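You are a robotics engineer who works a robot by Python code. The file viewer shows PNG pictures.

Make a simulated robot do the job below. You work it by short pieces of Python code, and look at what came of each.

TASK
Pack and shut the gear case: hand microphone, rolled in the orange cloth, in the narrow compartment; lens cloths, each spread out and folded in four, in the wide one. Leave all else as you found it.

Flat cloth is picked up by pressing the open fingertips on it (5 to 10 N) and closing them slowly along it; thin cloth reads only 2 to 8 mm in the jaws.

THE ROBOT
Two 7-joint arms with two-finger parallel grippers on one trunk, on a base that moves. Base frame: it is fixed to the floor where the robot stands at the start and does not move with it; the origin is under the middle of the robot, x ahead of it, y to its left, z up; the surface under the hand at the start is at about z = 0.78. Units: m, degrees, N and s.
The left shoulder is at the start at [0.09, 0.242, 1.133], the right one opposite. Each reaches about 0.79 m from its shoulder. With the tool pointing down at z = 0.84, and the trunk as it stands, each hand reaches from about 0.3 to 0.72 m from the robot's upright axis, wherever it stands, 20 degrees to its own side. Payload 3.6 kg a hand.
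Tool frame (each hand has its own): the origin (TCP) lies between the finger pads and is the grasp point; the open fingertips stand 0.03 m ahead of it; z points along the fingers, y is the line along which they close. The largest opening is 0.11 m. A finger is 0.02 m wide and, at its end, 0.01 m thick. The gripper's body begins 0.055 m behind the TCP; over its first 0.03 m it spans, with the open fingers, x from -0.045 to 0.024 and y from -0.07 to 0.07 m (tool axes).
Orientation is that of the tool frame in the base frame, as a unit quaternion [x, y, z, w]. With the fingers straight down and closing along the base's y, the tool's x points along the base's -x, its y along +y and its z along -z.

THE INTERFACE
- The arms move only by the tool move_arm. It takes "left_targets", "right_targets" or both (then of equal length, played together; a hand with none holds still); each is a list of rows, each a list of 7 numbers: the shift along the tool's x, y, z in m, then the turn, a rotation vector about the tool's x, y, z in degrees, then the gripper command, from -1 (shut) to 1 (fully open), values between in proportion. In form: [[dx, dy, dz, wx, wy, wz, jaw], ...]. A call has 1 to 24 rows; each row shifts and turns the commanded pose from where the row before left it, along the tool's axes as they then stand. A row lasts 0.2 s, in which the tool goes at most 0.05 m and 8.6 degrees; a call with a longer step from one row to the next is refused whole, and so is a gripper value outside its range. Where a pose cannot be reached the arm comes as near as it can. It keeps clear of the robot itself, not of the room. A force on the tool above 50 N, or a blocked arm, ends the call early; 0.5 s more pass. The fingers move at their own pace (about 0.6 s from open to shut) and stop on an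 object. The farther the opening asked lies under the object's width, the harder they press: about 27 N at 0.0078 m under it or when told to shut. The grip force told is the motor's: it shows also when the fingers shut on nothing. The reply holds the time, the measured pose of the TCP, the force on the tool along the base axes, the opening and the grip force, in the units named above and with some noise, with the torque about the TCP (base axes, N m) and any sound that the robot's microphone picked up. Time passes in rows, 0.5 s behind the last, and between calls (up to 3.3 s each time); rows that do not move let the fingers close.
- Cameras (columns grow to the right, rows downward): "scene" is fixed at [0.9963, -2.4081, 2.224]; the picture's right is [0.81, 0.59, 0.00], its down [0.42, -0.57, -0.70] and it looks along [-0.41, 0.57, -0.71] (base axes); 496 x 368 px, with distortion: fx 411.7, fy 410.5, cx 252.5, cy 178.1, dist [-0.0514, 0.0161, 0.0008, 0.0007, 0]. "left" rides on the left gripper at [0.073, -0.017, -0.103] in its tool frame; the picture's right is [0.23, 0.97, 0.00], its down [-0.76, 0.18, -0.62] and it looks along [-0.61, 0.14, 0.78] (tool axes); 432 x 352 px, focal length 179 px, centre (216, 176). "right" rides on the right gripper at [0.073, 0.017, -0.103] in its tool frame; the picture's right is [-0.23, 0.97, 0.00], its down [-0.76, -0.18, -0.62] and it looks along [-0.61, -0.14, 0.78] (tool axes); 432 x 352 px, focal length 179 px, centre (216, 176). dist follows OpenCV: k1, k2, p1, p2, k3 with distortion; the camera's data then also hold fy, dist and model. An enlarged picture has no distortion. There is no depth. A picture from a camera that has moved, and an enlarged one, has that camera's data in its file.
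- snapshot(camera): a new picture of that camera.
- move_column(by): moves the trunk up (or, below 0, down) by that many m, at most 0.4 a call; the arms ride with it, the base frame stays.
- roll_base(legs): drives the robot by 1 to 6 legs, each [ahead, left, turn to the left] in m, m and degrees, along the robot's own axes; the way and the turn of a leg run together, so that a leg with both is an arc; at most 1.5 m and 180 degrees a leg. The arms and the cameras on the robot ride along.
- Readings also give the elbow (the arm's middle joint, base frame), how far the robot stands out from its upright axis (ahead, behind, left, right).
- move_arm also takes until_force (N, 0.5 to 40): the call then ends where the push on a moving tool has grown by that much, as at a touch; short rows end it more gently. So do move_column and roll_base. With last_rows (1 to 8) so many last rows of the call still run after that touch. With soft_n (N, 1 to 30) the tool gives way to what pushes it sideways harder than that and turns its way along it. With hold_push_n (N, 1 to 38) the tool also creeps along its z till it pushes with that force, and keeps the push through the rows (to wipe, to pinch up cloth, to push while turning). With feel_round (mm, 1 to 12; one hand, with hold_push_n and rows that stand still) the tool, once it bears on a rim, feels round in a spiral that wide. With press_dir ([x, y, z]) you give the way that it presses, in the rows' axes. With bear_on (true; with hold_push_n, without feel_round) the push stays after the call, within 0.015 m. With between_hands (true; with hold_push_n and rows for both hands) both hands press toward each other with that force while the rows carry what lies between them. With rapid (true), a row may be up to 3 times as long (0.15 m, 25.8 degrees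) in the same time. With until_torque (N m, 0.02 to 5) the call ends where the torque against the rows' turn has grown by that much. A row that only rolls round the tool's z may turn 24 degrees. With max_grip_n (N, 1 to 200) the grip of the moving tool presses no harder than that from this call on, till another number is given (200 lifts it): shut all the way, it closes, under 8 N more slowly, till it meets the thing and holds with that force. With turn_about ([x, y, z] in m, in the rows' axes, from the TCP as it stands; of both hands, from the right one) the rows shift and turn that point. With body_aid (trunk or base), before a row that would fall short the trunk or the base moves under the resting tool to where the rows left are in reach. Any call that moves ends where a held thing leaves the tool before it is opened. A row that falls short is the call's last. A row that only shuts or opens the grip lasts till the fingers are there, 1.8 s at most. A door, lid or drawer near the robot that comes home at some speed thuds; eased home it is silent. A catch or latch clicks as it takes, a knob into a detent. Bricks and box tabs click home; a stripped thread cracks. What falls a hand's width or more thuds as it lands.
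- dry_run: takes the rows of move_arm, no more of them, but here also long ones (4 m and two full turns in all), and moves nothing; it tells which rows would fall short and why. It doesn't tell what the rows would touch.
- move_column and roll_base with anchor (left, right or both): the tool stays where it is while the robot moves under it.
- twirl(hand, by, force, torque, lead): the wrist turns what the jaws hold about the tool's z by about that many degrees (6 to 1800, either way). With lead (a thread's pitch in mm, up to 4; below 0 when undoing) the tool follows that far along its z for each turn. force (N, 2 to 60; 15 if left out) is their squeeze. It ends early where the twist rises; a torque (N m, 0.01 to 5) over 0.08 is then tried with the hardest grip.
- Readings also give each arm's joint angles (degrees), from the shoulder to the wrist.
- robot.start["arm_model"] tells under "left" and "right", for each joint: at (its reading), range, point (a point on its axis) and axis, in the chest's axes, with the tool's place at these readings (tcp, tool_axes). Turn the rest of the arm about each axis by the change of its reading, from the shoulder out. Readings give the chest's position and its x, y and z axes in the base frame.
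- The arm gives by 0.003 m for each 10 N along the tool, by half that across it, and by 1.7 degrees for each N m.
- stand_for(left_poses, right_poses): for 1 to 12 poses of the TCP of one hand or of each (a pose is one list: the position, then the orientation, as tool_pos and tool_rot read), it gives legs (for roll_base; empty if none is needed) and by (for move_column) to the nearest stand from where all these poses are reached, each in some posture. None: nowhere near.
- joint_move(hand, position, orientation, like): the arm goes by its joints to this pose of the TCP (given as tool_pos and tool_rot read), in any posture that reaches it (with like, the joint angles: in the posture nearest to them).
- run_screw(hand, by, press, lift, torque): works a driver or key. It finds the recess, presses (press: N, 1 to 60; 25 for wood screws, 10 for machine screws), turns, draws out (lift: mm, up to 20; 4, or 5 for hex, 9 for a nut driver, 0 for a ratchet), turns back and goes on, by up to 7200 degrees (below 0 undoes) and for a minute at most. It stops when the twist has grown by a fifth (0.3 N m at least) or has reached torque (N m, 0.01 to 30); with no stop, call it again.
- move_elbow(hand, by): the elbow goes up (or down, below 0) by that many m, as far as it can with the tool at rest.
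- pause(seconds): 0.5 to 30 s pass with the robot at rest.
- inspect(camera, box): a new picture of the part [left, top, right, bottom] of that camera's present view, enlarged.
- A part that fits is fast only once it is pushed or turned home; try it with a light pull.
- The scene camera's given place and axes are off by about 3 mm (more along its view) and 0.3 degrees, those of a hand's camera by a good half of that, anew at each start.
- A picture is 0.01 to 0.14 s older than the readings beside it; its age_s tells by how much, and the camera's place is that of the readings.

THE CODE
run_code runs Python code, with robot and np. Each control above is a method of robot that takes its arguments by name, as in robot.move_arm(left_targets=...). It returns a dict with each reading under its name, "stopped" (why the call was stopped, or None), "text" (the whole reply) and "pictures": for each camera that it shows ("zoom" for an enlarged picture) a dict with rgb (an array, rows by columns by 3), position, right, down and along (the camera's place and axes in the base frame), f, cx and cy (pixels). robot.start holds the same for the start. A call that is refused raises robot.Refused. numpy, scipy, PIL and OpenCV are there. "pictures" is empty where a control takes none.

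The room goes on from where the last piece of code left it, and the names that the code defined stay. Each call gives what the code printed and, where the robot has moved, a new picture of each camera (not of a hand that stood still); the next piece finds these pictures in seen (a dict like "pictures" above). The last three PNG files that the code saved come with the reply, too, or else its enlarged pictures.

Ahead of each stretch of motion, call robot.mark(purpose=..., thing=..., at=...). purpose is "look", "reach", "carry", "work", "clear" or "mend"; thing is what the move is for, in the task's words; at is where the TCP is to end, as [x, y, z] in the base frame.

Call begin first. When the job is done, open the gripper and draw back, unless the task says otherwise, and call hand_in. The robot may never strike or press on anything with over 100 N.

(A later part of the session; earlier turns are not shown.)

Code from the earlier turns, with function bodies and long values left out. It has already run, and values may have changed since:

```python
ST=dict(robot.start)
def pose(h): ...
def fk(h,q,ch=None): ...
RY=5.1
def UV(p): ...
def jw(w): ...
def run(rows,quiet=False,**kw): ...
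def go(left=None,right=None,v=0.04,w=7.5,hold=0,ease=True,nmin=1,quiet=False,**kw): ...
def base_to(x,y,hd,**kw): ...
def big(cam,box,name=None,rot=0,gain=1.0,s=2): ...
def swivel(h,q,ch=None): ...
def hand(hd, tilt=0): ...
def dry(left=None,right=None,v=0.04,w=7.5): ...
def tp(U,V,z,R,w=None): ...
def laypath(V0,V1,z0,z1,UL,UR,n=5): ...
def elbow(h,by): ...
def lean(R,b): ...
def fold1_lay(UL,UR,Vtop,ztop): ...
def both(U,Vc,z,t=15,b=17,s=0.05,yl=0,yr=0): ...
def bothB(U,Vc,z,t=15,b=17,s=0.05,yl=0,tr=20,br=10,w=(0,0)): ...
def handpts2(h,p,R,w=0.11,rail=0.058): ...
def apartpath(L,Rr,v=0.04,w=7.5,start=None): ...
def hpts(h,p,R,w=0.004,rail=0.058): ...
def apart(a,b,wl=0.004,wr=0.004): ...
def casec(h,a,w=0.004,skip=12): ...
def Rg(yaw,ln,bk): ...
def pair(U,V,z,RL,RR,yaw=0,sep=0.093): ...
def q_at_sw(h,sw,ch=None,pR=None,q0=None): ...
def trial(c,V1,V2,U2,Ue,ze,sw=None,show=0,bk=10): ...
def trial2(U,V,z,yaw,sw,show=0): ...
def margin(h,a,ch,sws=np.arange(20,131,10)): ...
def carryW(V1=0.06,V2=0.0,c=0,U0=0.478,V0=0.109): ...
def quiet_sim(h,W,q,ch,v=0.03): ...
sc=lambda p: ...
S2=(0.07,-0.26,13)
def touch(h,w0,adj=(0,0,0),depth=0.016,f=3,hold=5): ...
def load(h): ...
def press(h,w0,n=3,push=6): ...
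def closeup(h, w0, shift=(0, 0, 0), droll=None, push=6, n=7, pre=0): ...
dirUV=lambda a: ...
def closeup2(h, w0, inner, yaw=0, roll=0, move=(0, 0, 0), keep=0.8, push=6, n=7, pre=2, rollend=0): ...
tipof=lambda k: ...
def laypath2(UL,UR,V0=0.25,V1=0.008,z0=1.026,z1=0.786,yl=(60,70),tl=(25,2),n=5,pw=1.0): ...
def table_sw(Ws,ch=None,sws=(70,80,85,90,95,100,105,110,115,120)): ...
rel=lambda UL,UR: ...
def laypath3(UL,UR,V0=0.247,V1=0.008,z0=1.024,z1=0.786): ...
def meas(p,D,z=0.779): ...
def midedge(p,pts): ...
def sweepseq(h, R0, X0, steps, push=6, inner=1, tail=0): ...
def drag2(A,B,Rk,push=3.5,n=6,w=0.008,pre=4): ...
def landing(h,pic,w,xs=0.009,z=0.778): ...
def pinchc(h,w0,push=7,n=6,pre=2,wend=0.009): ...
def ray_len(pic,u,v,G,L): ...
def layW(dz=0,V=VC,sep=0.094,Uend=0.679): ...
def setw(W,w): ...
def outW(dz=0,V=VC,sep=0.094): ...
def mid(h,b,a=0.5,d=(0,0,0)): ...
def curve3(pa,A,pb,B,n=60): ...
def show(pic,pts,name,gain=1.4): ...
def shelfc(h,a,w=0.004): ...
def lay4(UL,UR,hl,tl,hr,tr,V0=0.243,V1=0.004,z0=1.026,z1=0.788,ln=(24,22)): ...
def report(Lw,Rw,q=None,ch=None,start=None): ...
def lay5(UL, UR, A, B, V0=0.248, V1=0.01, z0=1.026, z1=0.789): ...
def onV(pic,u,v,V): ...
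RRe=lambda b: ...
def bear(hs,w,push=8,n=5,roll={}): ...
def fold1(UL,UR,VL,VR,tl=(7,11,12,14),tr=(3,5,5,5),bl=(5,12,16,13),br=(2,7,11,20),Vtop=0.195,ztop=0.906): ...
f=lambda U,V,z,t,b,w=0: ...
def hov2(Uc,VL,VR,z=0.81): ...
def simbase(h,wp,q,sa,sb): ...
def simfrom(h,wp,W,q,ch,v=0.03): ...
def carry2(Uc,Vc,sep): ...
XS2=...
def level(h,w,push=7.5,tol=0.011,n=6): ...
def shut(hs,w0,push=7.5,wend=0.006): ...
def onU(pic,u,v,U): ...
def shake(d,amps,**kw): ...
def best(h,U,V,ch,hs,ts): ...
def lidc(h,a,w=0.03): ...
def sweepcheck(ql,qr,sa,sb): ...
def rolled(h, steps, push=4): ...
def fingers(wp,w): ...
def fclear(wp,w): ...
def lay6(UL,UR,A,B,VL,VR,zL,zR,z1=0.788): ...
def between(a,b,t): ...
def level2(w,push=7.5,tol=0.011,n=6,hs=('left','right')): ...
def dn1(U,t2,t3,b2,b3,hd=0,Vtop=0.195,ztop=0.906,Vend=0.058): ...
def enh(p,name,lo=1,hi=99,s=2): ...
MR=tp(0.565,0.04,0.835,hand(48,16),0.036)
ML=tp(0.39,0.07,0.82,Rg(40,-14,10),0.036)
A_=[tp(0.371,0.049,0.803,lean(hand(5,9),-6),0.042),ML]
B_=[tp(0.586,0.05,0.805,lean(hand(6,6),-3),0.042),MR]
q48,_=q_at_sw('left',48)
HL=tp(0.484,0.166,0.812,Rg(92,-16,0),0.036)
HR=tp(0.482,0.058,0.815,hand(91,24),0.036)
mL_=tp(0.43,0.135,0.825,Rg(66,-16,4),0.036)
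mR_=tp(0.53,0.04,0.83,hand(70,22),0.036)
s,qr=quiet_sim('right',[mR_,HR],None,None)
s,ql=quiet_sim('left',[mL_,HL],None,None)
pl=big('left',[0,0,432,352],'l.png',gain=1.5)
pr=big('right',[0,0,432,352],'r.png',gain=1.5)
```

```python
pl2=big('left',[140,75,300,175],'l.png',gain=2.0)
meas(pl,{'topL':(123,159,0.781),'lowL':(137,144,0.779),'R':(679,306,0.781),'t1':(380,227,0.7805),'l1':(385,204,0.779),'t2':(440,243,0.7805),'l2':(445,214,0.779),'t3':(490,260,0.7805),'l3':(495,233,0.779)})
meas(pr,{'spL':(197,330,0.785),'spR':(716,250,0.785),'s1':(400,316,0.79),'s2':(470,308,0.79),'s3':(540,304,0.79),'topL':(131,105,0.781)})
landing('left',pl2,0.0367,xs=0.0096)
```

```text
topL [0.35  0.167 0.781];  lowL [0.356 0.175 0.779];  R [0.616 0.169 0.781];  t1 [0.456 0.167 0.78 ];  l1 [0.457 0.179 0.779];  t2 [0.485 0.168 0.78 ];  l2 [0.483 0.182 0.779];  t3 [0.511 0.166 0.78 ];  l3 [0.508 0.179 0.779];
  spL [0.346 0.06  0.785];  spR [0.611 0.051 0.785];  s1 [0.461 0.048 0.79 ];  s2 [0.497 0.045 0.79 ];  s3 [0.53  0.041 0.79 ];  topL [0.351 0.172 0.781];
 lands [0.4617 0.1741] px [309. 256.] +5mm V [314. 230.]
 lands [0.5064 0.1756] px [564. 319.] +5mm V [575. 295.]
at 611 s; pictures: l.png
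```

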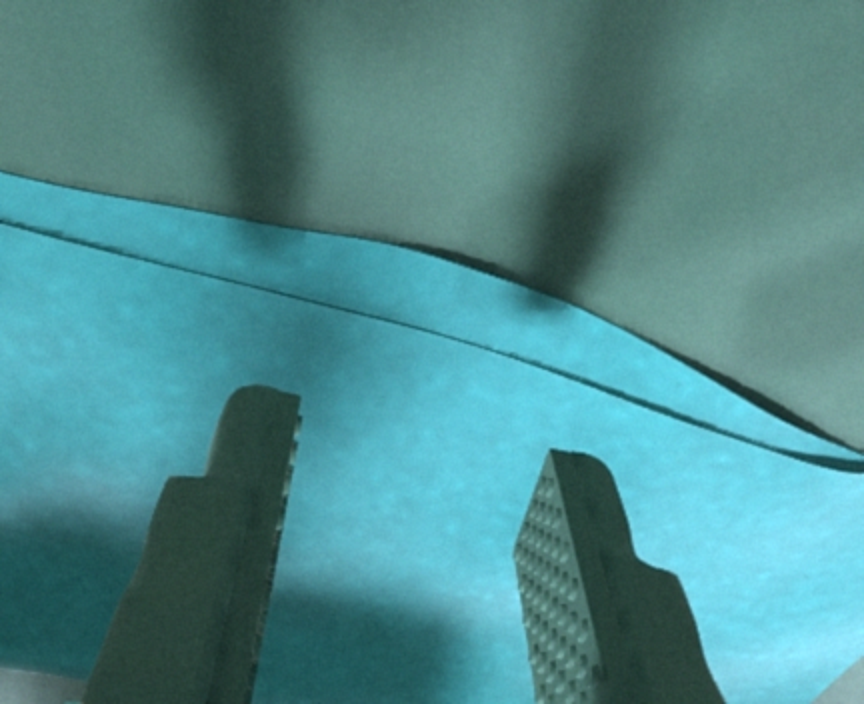

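```python
A_=[tp(0.484,0.1632,0.798,Rg(90.5,-16,0),0.036),tp(0.484,0.1628,0.788,Rg(90.5,-16,0),0.036)]
print(quiet_sim('left',A_,None,None)[0]); print(apart(A_[-1],(*pose('right'),),0.036,0.036))
r=go(A_,None,v=0.012,hold=2)
y=level('left',0.036)
pl2=big('left',[140,75,300,200],'l.png',gain=2.0)
```

```text
left min clearance 56 mm max err 0.000 end swivel 46
0.04761330879954677
  left tip [0.4842 0.1626 0.7882] F [0.0, 0.5, -0.1] w 0.0367 g 0.1 q [  45   47  -30   92  113 -121  -37] elb [0.196 0.241 0.96 ] clr 0.056
  F tool [-1.3 -1.5 -8.8] T [ 0.165 -0.013 -0.047] load at tool y = -0.0136 (fingers at +-0.0224) tip [0.4843 0.1631 0.7785]
  F tool [-2.1  0.6 -8.6] T [ 0.124  0.013 -0.036] load at tool y = -0.0166 (fingers at +-0.0224) tip [0.4842 0.1633 0.7785]
  F tool [-2.6 -0.1 -8.2] T [ 0.025  0.043 -0.007] load at tool y = -0.0028 (fingers at +-0.0224) tip [0.4842 0.1632 0.7785]
at 616 s; pictures: scene, left, l.png
```

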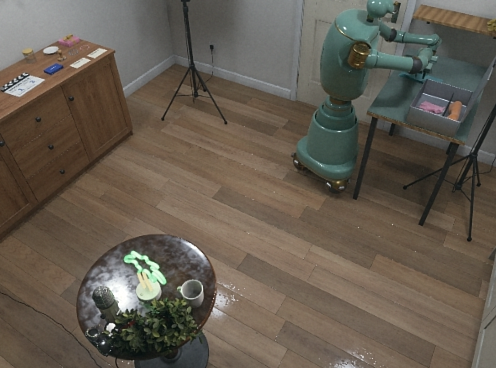

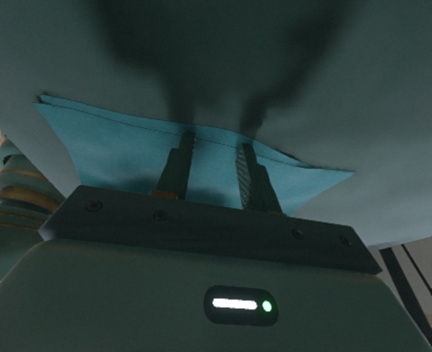

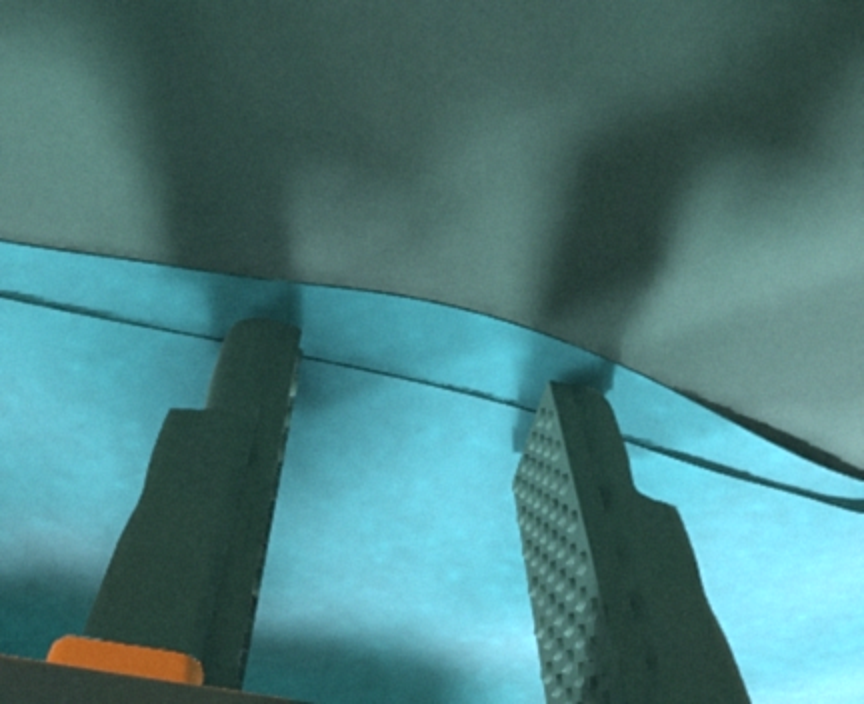

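```python
robot.mark(purpose='work',thing='fold the teal lens cloth in four',at=[float(v) for v in pose('left')[0]])
r=shut(('left',),0.036)
pl2=big('left',[140,75,300,200],'l.png',gain=2.0); pr=big('right',[0,0,432,352],'r.png',gain=1.5)
```

```text
left tip [0.4846 0.1631 0.7785] F [-0.4, 1.0, 8.1] w 0.0081 g 7.7 q [  44   46  -30   90  111 -120  -38] elb [0.197 0.238 0.957] clr 0.063
at 624 s; pictures: scene, left, l.png, r.png
```

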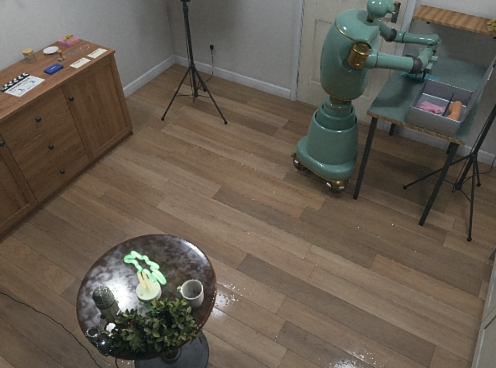

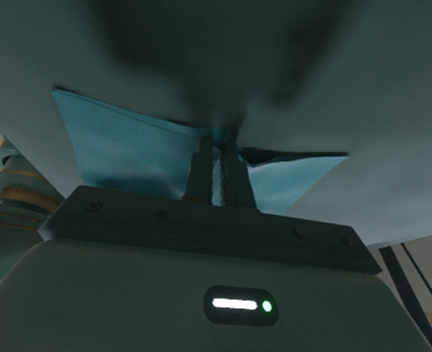

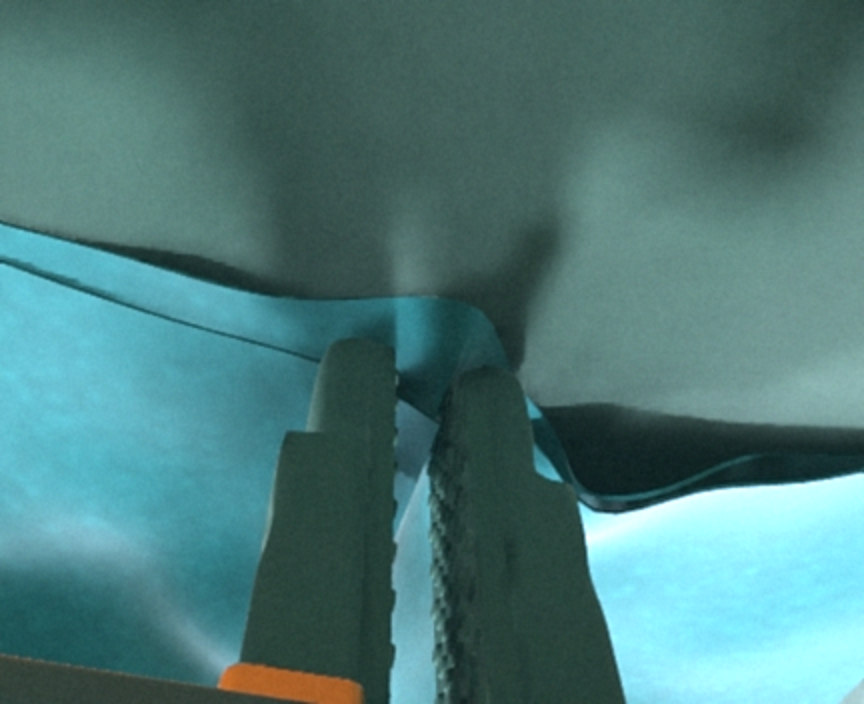

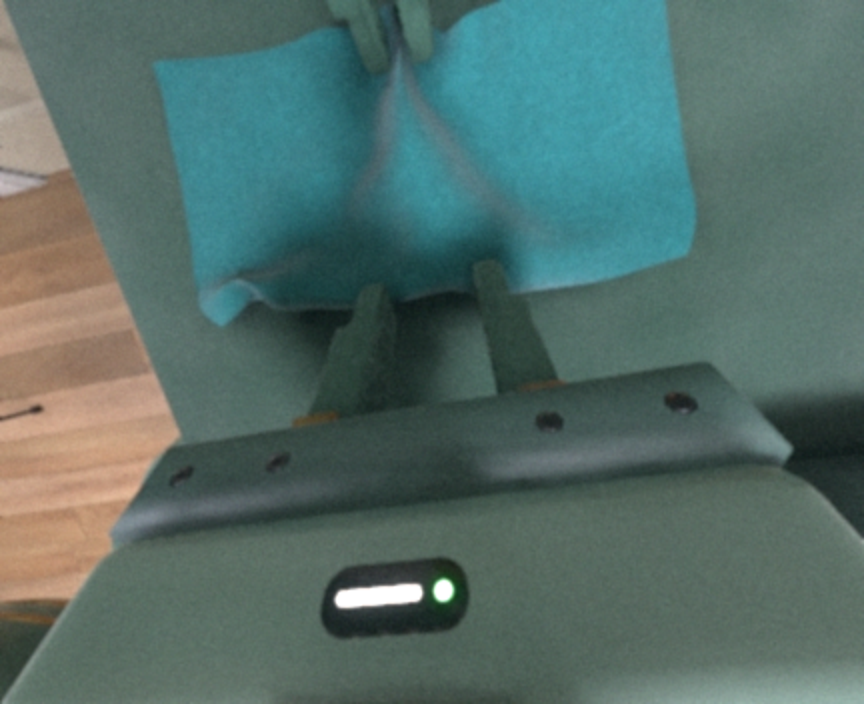

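```python
pl2=big('left',[185,110,275,185],'l.png',gain=2.4); pr2=big('right',[160,0,250,70],'r.png',gain=1.6)
print(ST['left_gripper_width'],ST['left_finger_force'])
```

```text
0.0081 7.7
at 624 s; pictures: l.png, r.png
```

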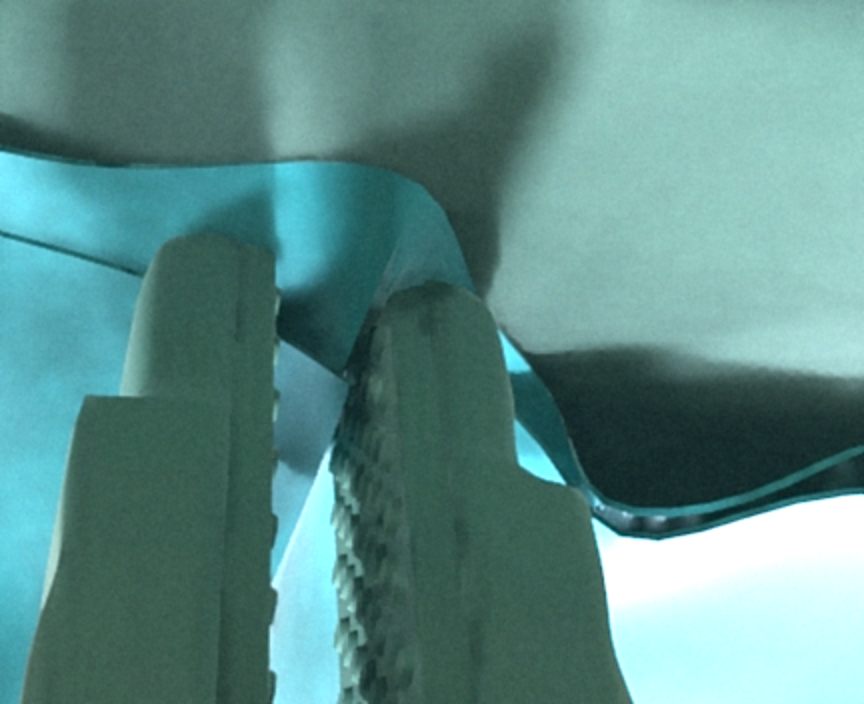

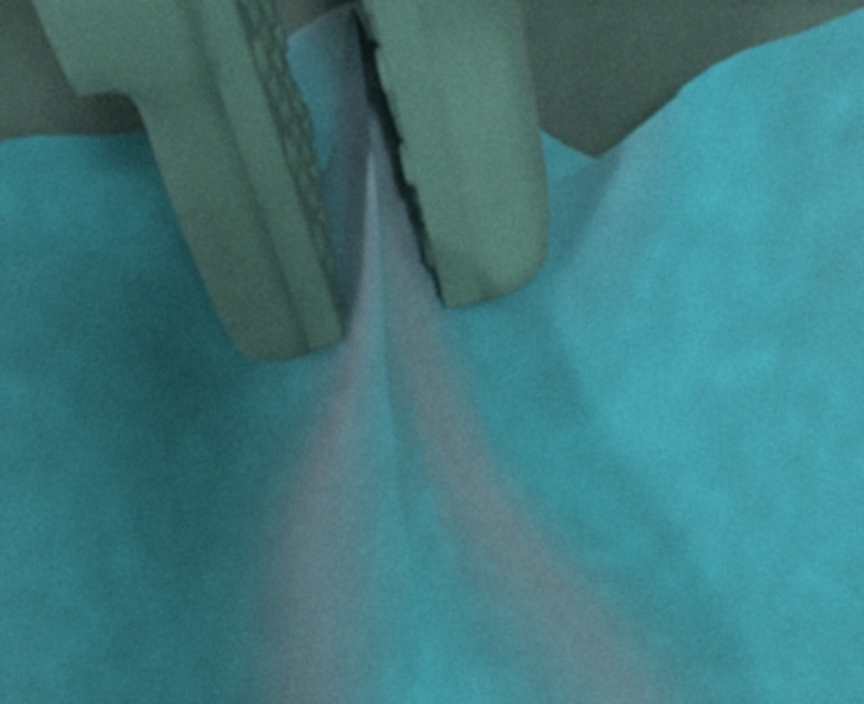

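```python
R=pose('left')[1]
r=run({'left':[[0,0,0,0,0,0,jw(0.0022)],[0,0,0,0,0,0,-1],[0,0,0,0,0,0,-1]]},hold_push_n=3,press_dir=[float(x) for x in R.inv().apply([0,0,-1])])
pl2=big('left',[185,110,275,185],'l.png',gain=2.4); pr=big('right',[0,0,432,352],'r.png',gain=1.5)
```

```text
left tip [0.4846 0.1632 0.7787] F [0.3, 0.6, 3.3] w 0.0073 g 18.6 q [  45   46  -30   90  112 -121  -38] elb [0.198 0.239 0.958] clr 0.062
at 625 s; pictures: scene, l.png, r.png
```

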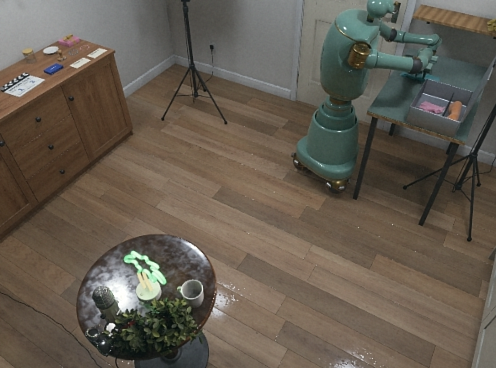

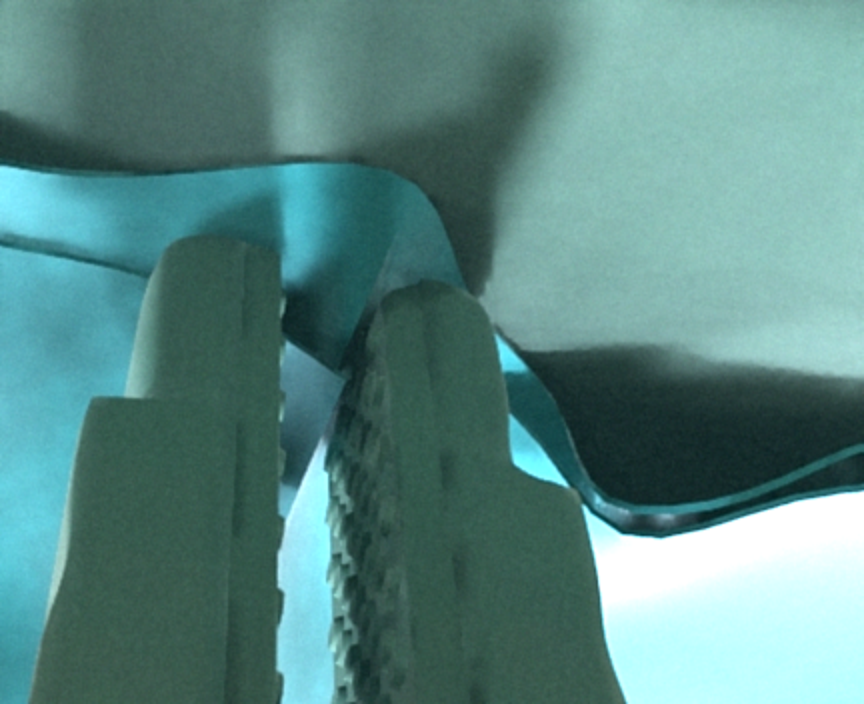

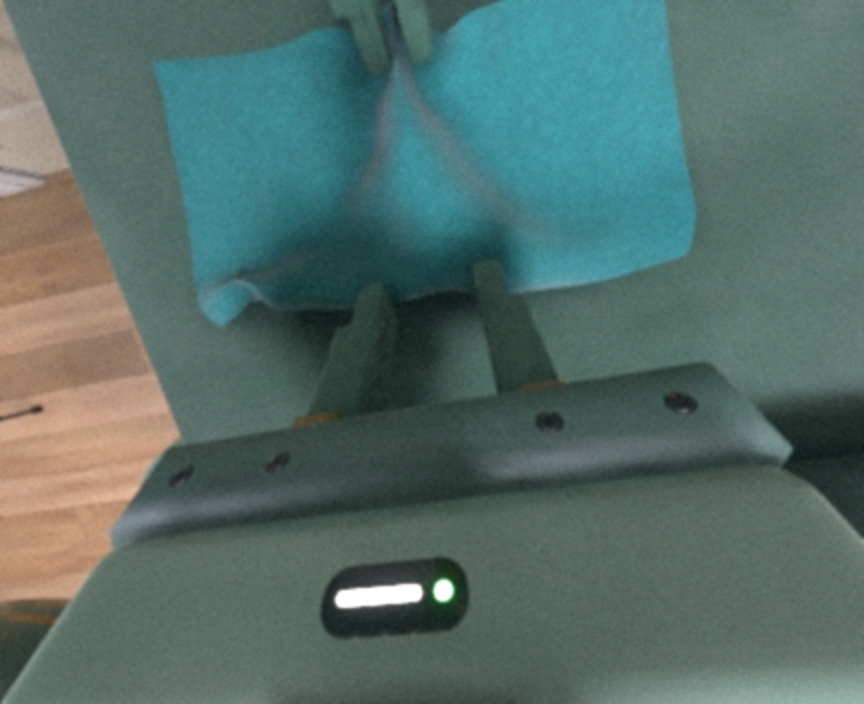

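```python
meas(pr,{'spL':(200,305,0.785),'spL2':(222,324,0.783),'spR':(695,240,0.785),'s0':(340,309,0.79),'s1':(400,301,0.79),'s2':(470,292,0.79),'s3':(540,290,0.79),'topL':(154,62,0.781)})
ps2=big('scene',[390,58,450,98],'s.png',gain=1.5)
print(ST['left_gripper_width'],ST['left_finger_force'])
```

```text
spL [0.353 0.072 0.785];  spL2 [0.36  0.06  0.783];  spR [0.602 0.056 0.785];  s0 [0.431 0.056 0.79 ];  s1 [0.463 0.055 0.79 ];  s2 [0.498 0.053 0.79 ];  s3 [0.53  0.047 0.79 ];  topL [0.369 0.186 0.781];
0.0073 18.6
at 625 s; pictures: s.png
```

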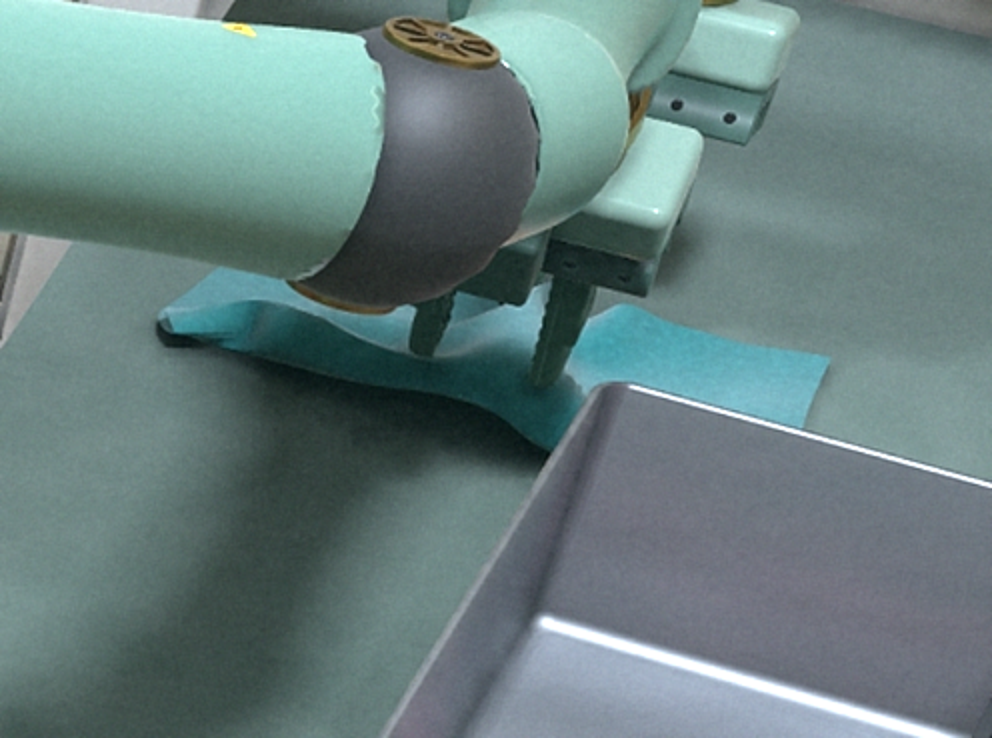

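```python
B_=[tp(0.4815,0.068,0.806,hand(90,24),0.038),tp(0.4815,0.069,0.791,hand(90,24),0.038)]
print(apart(pose('left'),B_[-1],0.008,0.038),casec('right',B_[-1]))
robot.mark(purpose='reach',thing='spine of the halved teal lens cloth',at=[float(v) for v in B_[-1][0]])
r=go(None,B_,v=0.01,hold=2)
y=level('right',0.038)
pr=big('right',[0,0,432,352],'r.png',gain=1.5); ps2=big('scene',[390,58,450,98],'s.png',gain=1.5)
```

```text
0.035110531202854456 0.03674589549001509
  right tip [0.4817 0.0692 0.7908] F [0.1, 0.3, 0.0] w 0.0384 g 0.1 q [  89  -16 -103   61 -114   62  -14] elb [ 0.465 -0.299  1.063] 
  F tool [ 2.7  0.2 -7.8] T [ 0.107 -0.019  0.036] load at tool y = -0.0146 (fingers at +-0.0232) tip [0.4817 0.0691 0.7828]
  F tool [ 2.1 -0.5 -5.3] T [0.009 0.001 0.004] load at tool y = 0.0014 (fingers at +-0.0232) tip [0.4817 0.069  0.7828]
at 629 s; pictures: scene, right, r.png, s.png
```

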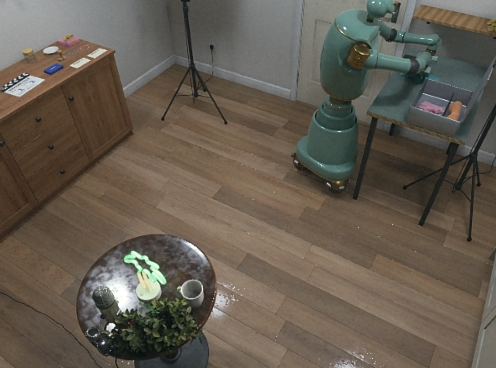

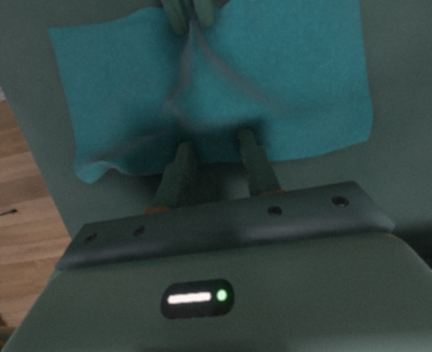

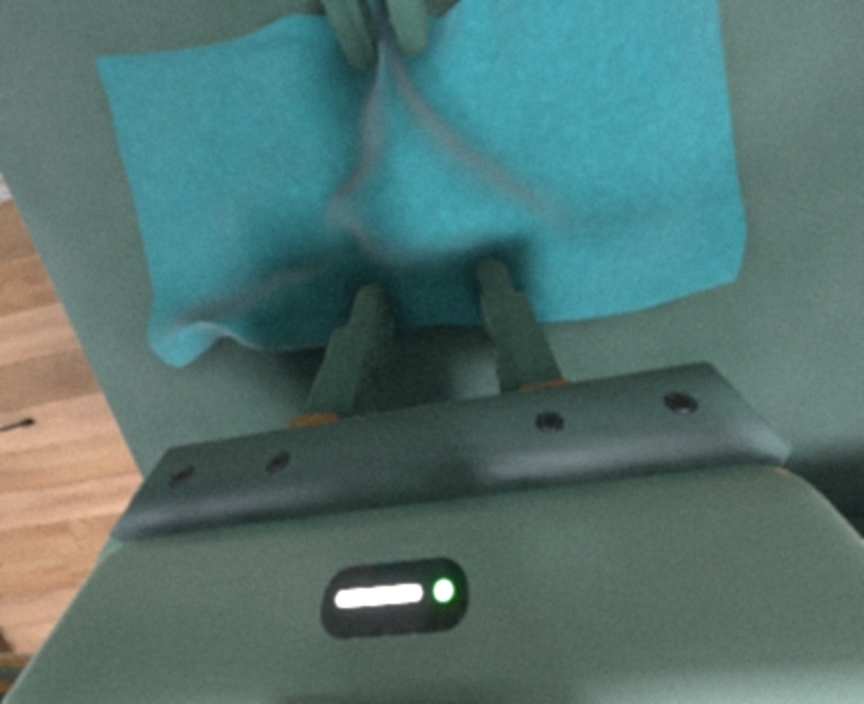

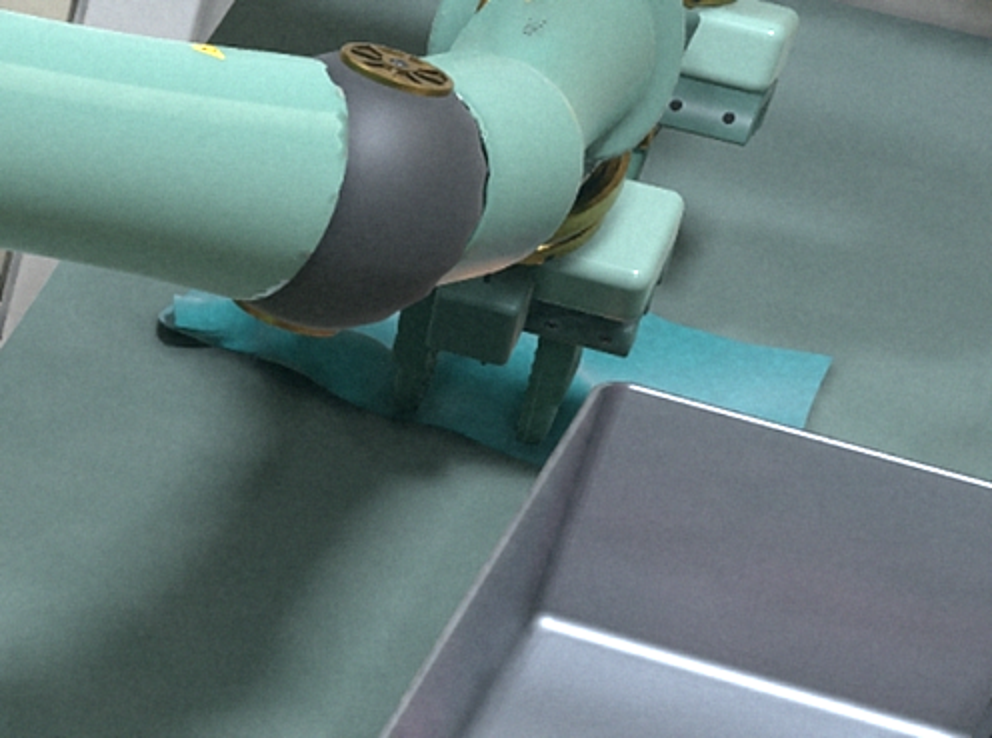

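```python
robot.mark(purpose='work',thing='fold the teal lens cloth in four',at=[float(v) for v in pose('right')[0]])
r=shut(('right',),0.038,wend=0.009)
print(ST['left_gripper_width'],ST['left_finger_force'])
pr=big('right',[0,0,432,352],'r.png',gain=1.5); ps2=big('scene',[390,58,450,98],'s.png',gain=1.5); pl=big('left',[0,0,432,352],'l.png',gain=1.8)
```

```text
right tip [0.4814 0.0698 0.7842] F [-0.9, 0.5, 8.9] w 0.0034 g 26.4 q [  88  -16 -103   60 -114   61  -15] elb [ 0.463 -0.299  1.058] 
0.0073 18.3
at 633 s; pictures: scene, right, r.png, s.png, l.png
```

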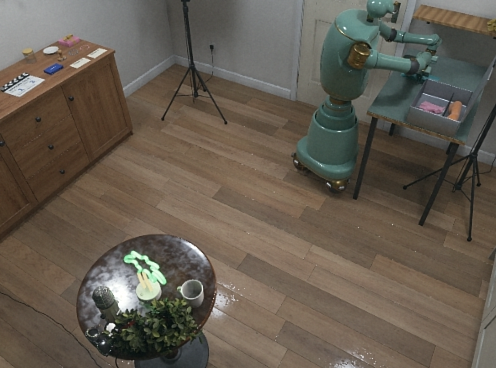

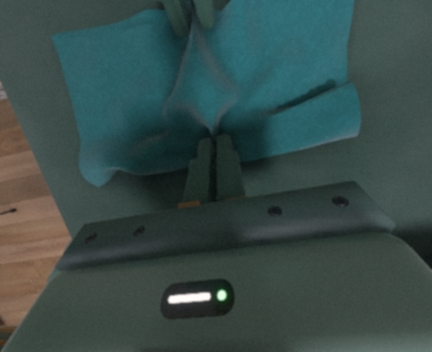

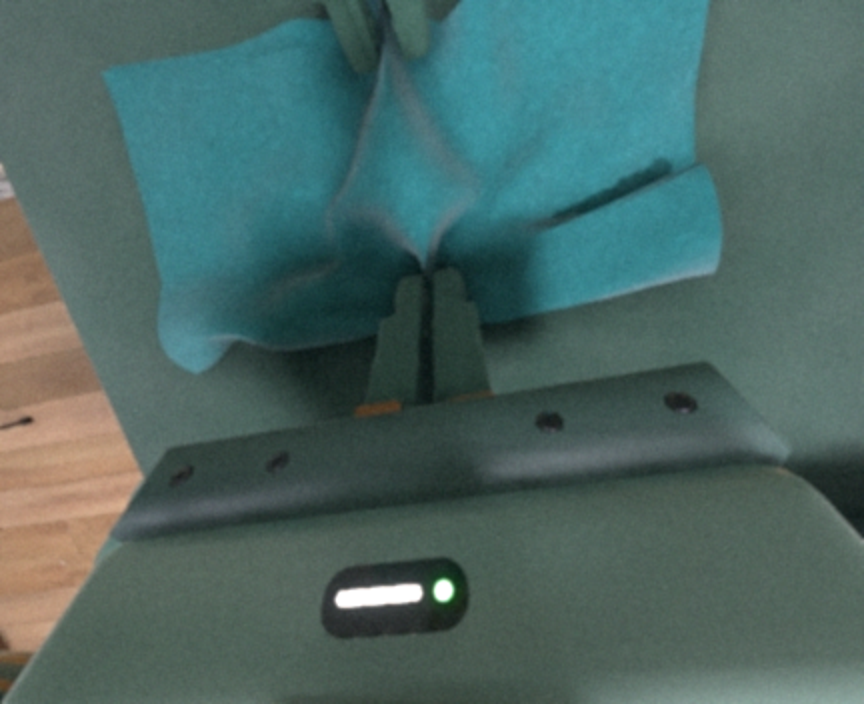

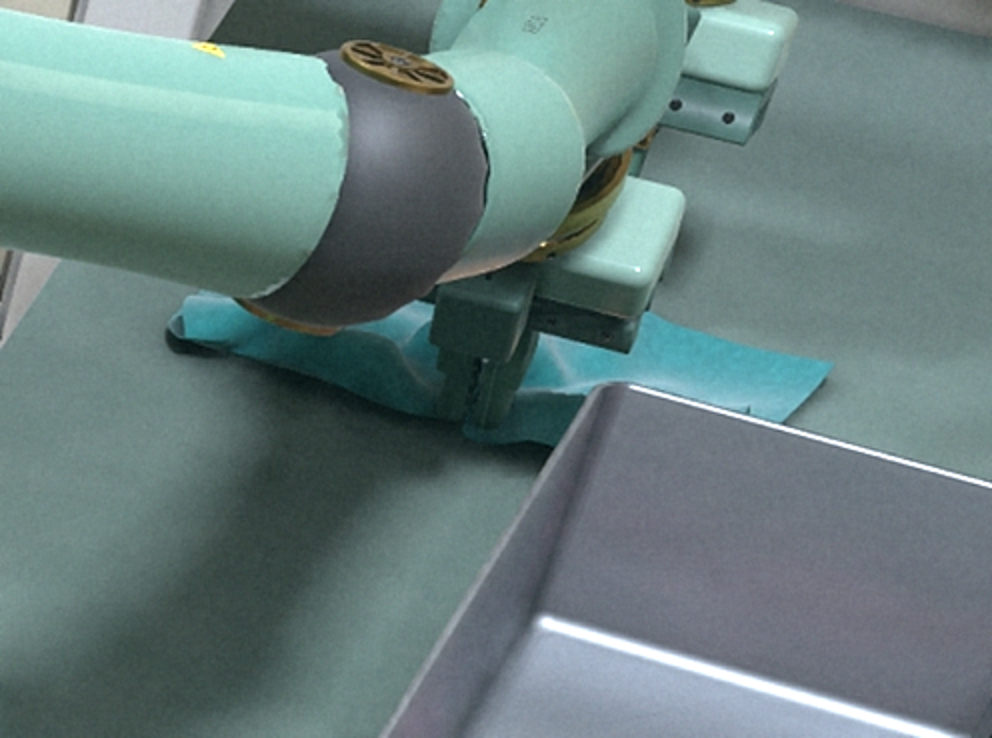

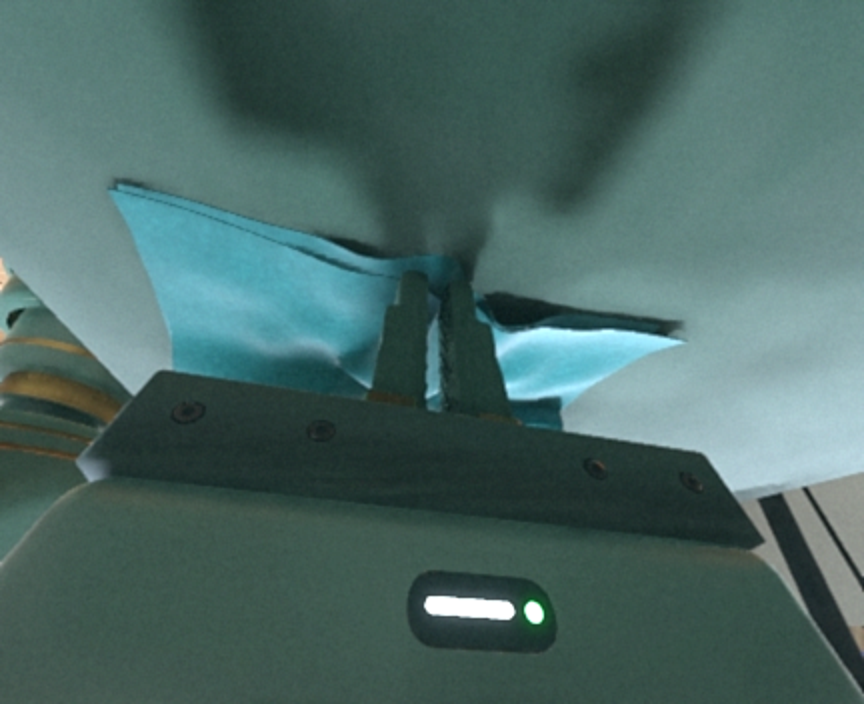

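```python
Uc,Vc,sep=0.483,0.1165,0.096
CW=carry2(Uc,Vc,sep)
Lw=[a for a,b in CW];Rw=[b for a,b in CW]
print(quiet_sim('left',Lw,None,None)[0]);apartpath(Lw,Rw)
robot.mark(purpose='work',thing='fold the teal lens cloth in four',at=[float(v) for v in Lw[2][0]])
r=go(Lw[:2],Rw[:2],v=0.014,hold=1)
pr=big('right',[0,0,432,352],'r.png',gain=1.5); ps2=big('scene',[390,52,450,98],'s.png',gain=1.5); pl=big('left',[0,0,432,352],'l.png',gain=1.8)
```

```text
left min clearance 23 mm max err 0.000 end swivel 90
apart [0.026 0.025 0.025 0.027 0.028 0.031 0.029 0.027 0.026 0.026 0.026 0.026 0.026]
  left tip [0.4858 0.152  0.8488] F [0.2, 0.2, 0.1] w 0.0034 g 27.5 q [  52   51  -33   98  122 -125  -33] elb [0.202 0.257 0.991] clr 0.029
  right tip [0.4847 0.0565 0.8465] F [0.1, 0.7, -0.1] w 0.0017 g 27.0 q [  97  -14 -100   70 -115   68   -1] elb [ 0.479 -0.31   1.104]
at 635 s; pictures: scene, right, left, r.png, s.png, l.png
```

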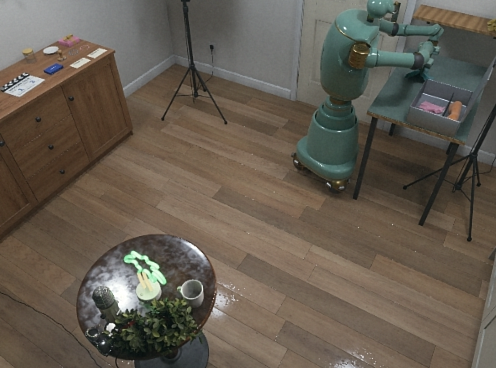

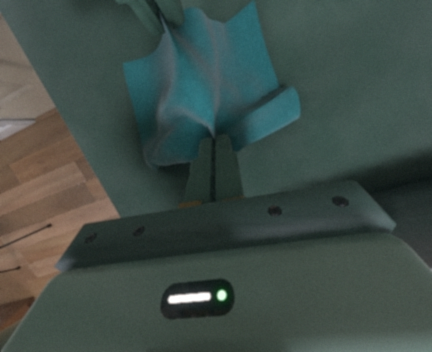

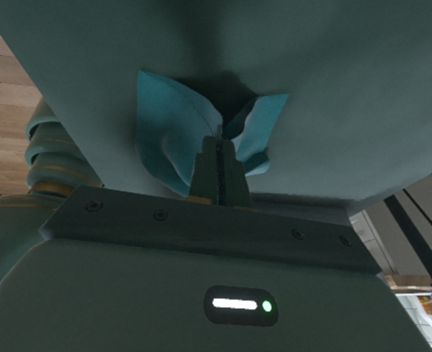

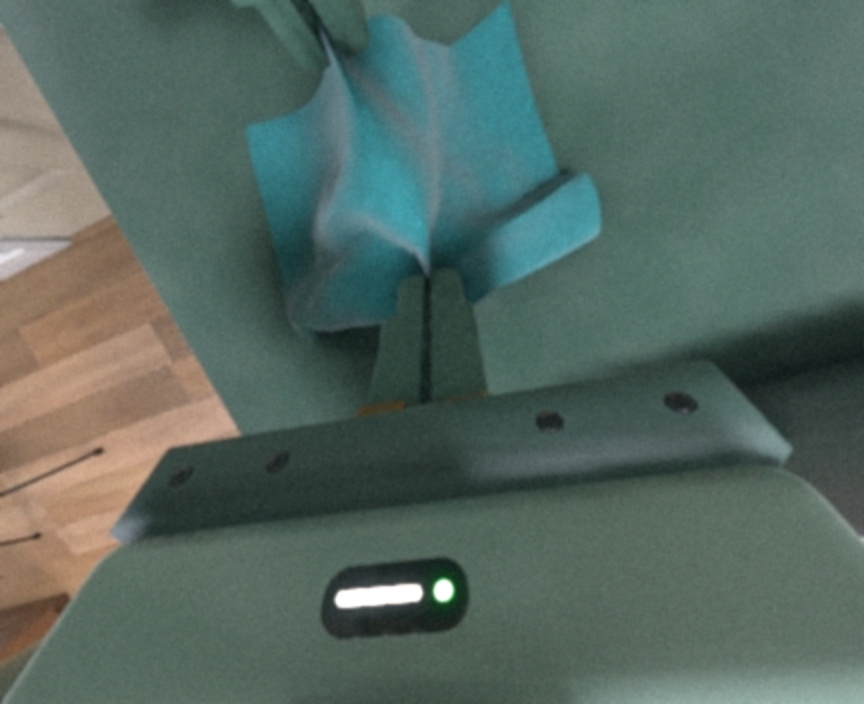

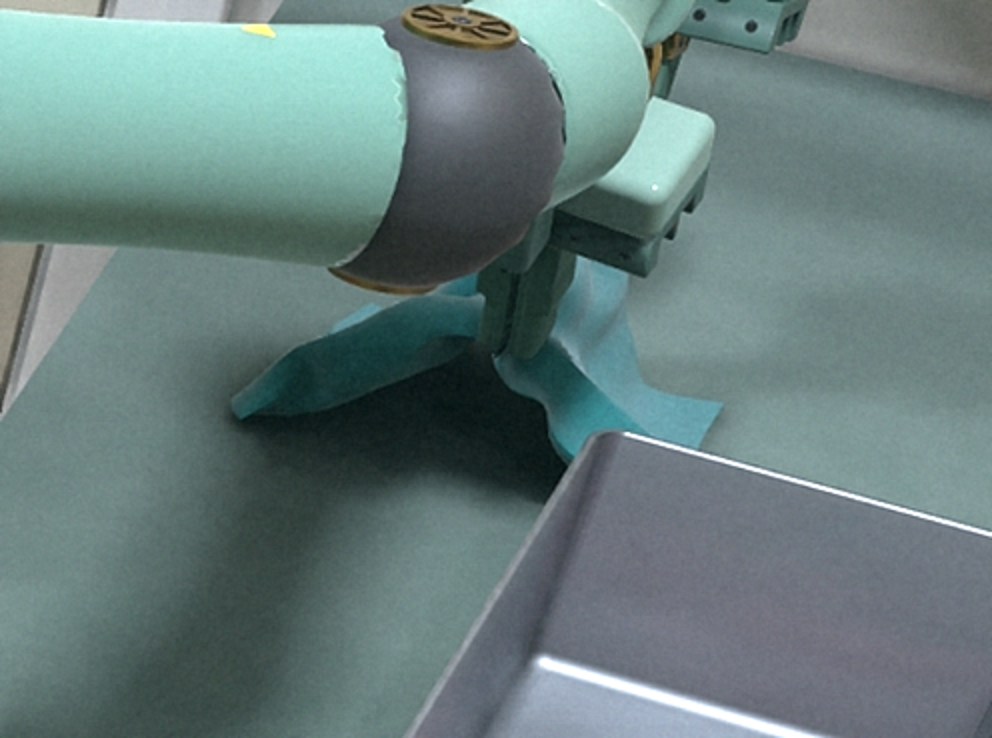

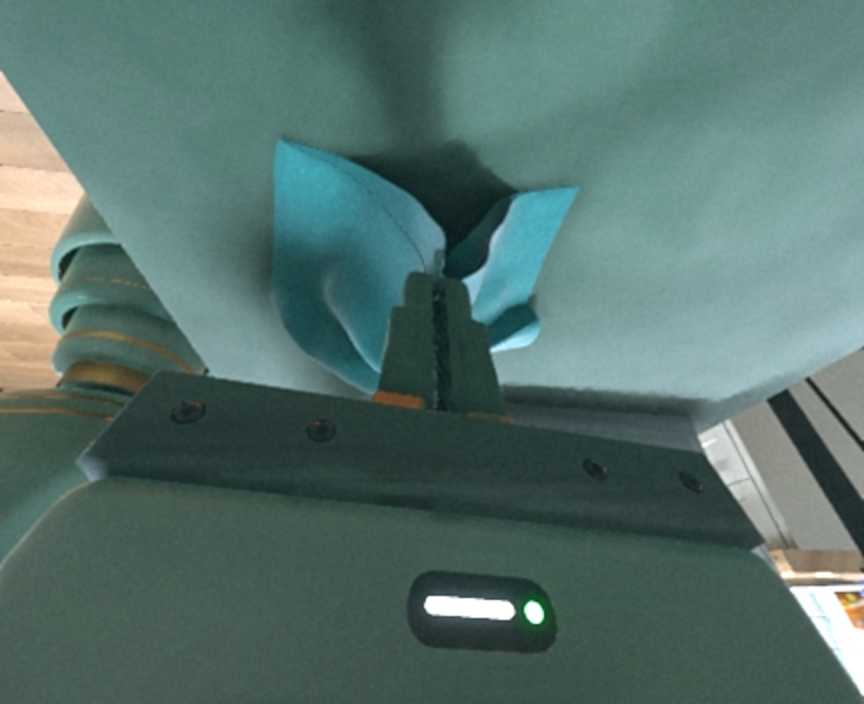

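```python
sep=0.099
CW=[pair(Uc+0.002,Vc-0.052,0.897,Rg(80,-18,3),Rg(74,19,3),0,0.098),pair(0.476,Vc-0.12,0.955,Rg(76,-19,3),Rg(68,15,3),0,sep),pair(0.474,-0.10,0.972,Rg(73,-19,3),Rg(64,14,3),0,sep)]
Lw=[a for a,b in CW];Rw=[b for a,b in CW]
print(quiet_sim('left',Lw,None,None)[0]);apartpath(Lw,Rw);print(dry(Lw,Rw))
robot.mark(purpose='carry',thing='folded teal lens cloth',at=[float(v) for v in Lw[-1][0]])
r=go(Lw,Rw,v=0.018,hold=3)
pr=big('right',[0,0,432,352],'r.png',gain=1.5); ps2=big('scene',[385,50,455,115],'s.png',gain=1.5); pl=big('left',[0,0,432,352],'l.png',gain=1.8)
```

```text
left min clearance 18 mm max err 0.000 end swivel 68
apart [0.024 0.025 0.027 0.029 0.032 0.03  0.028 0.028]
True
  left tip [ 0.4743 -0.051   0.9725] F [0.4, -0.8, -0.2] w 0.0034 g 26.7 q [  77   38  -51  117  135 -127   -2] elb [0.304 0.22  1.043] clr 0.032
  right tip [ 0.4747 -0.1494  0.9725] F [-0.2, 1.8, 0.3] w 0.0017 g 26.9 q [ 115   20  -94  115 -110   86   18] elb [ 0.52  -0.487  1.202]
at 639 s; pictures: scene, right, left, r.png, s.png, l.png
```

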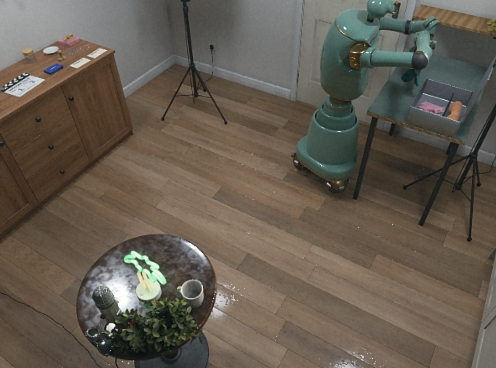

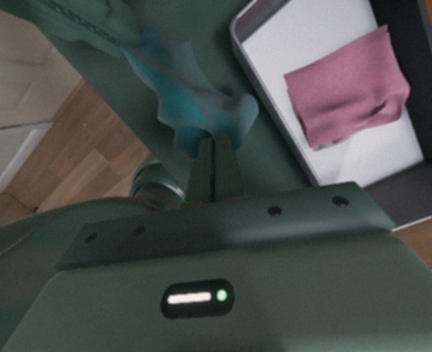

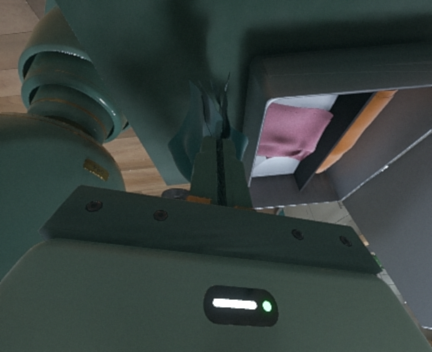

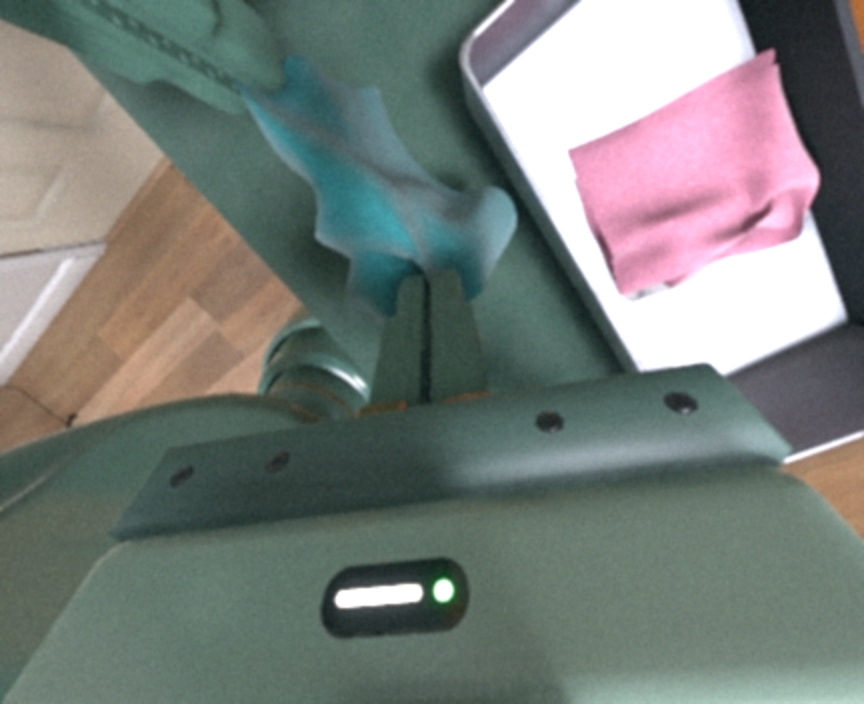

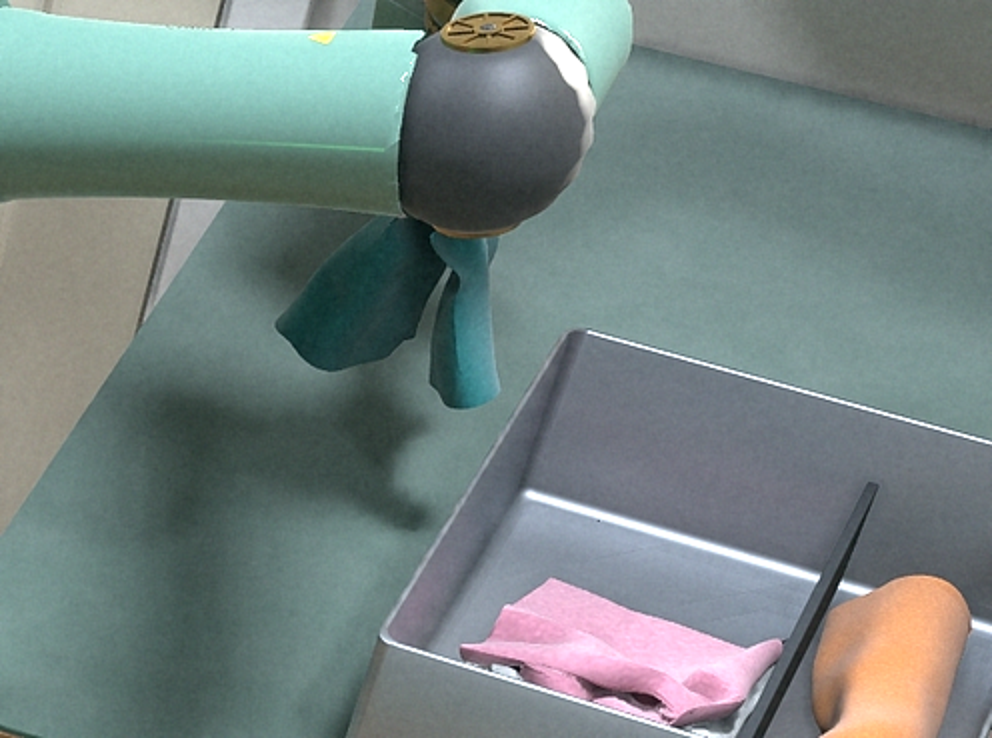

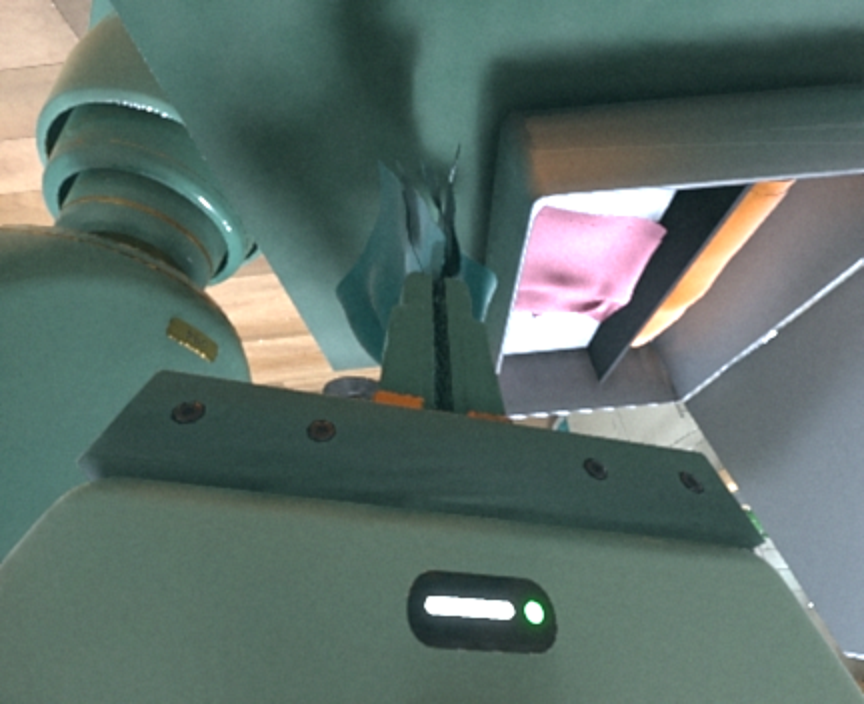

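```python
pr2=big('right',[110,15,280,175],'r.png',gain=1.9); ps2=big('scene',[400,62,428,90],'s.png',gain=2.2); pl2=big('left',[150,60,270,190],'l.png',gain=2.8)
```

```text
at 639 s; pictures: r.png, s.png, l.png
```

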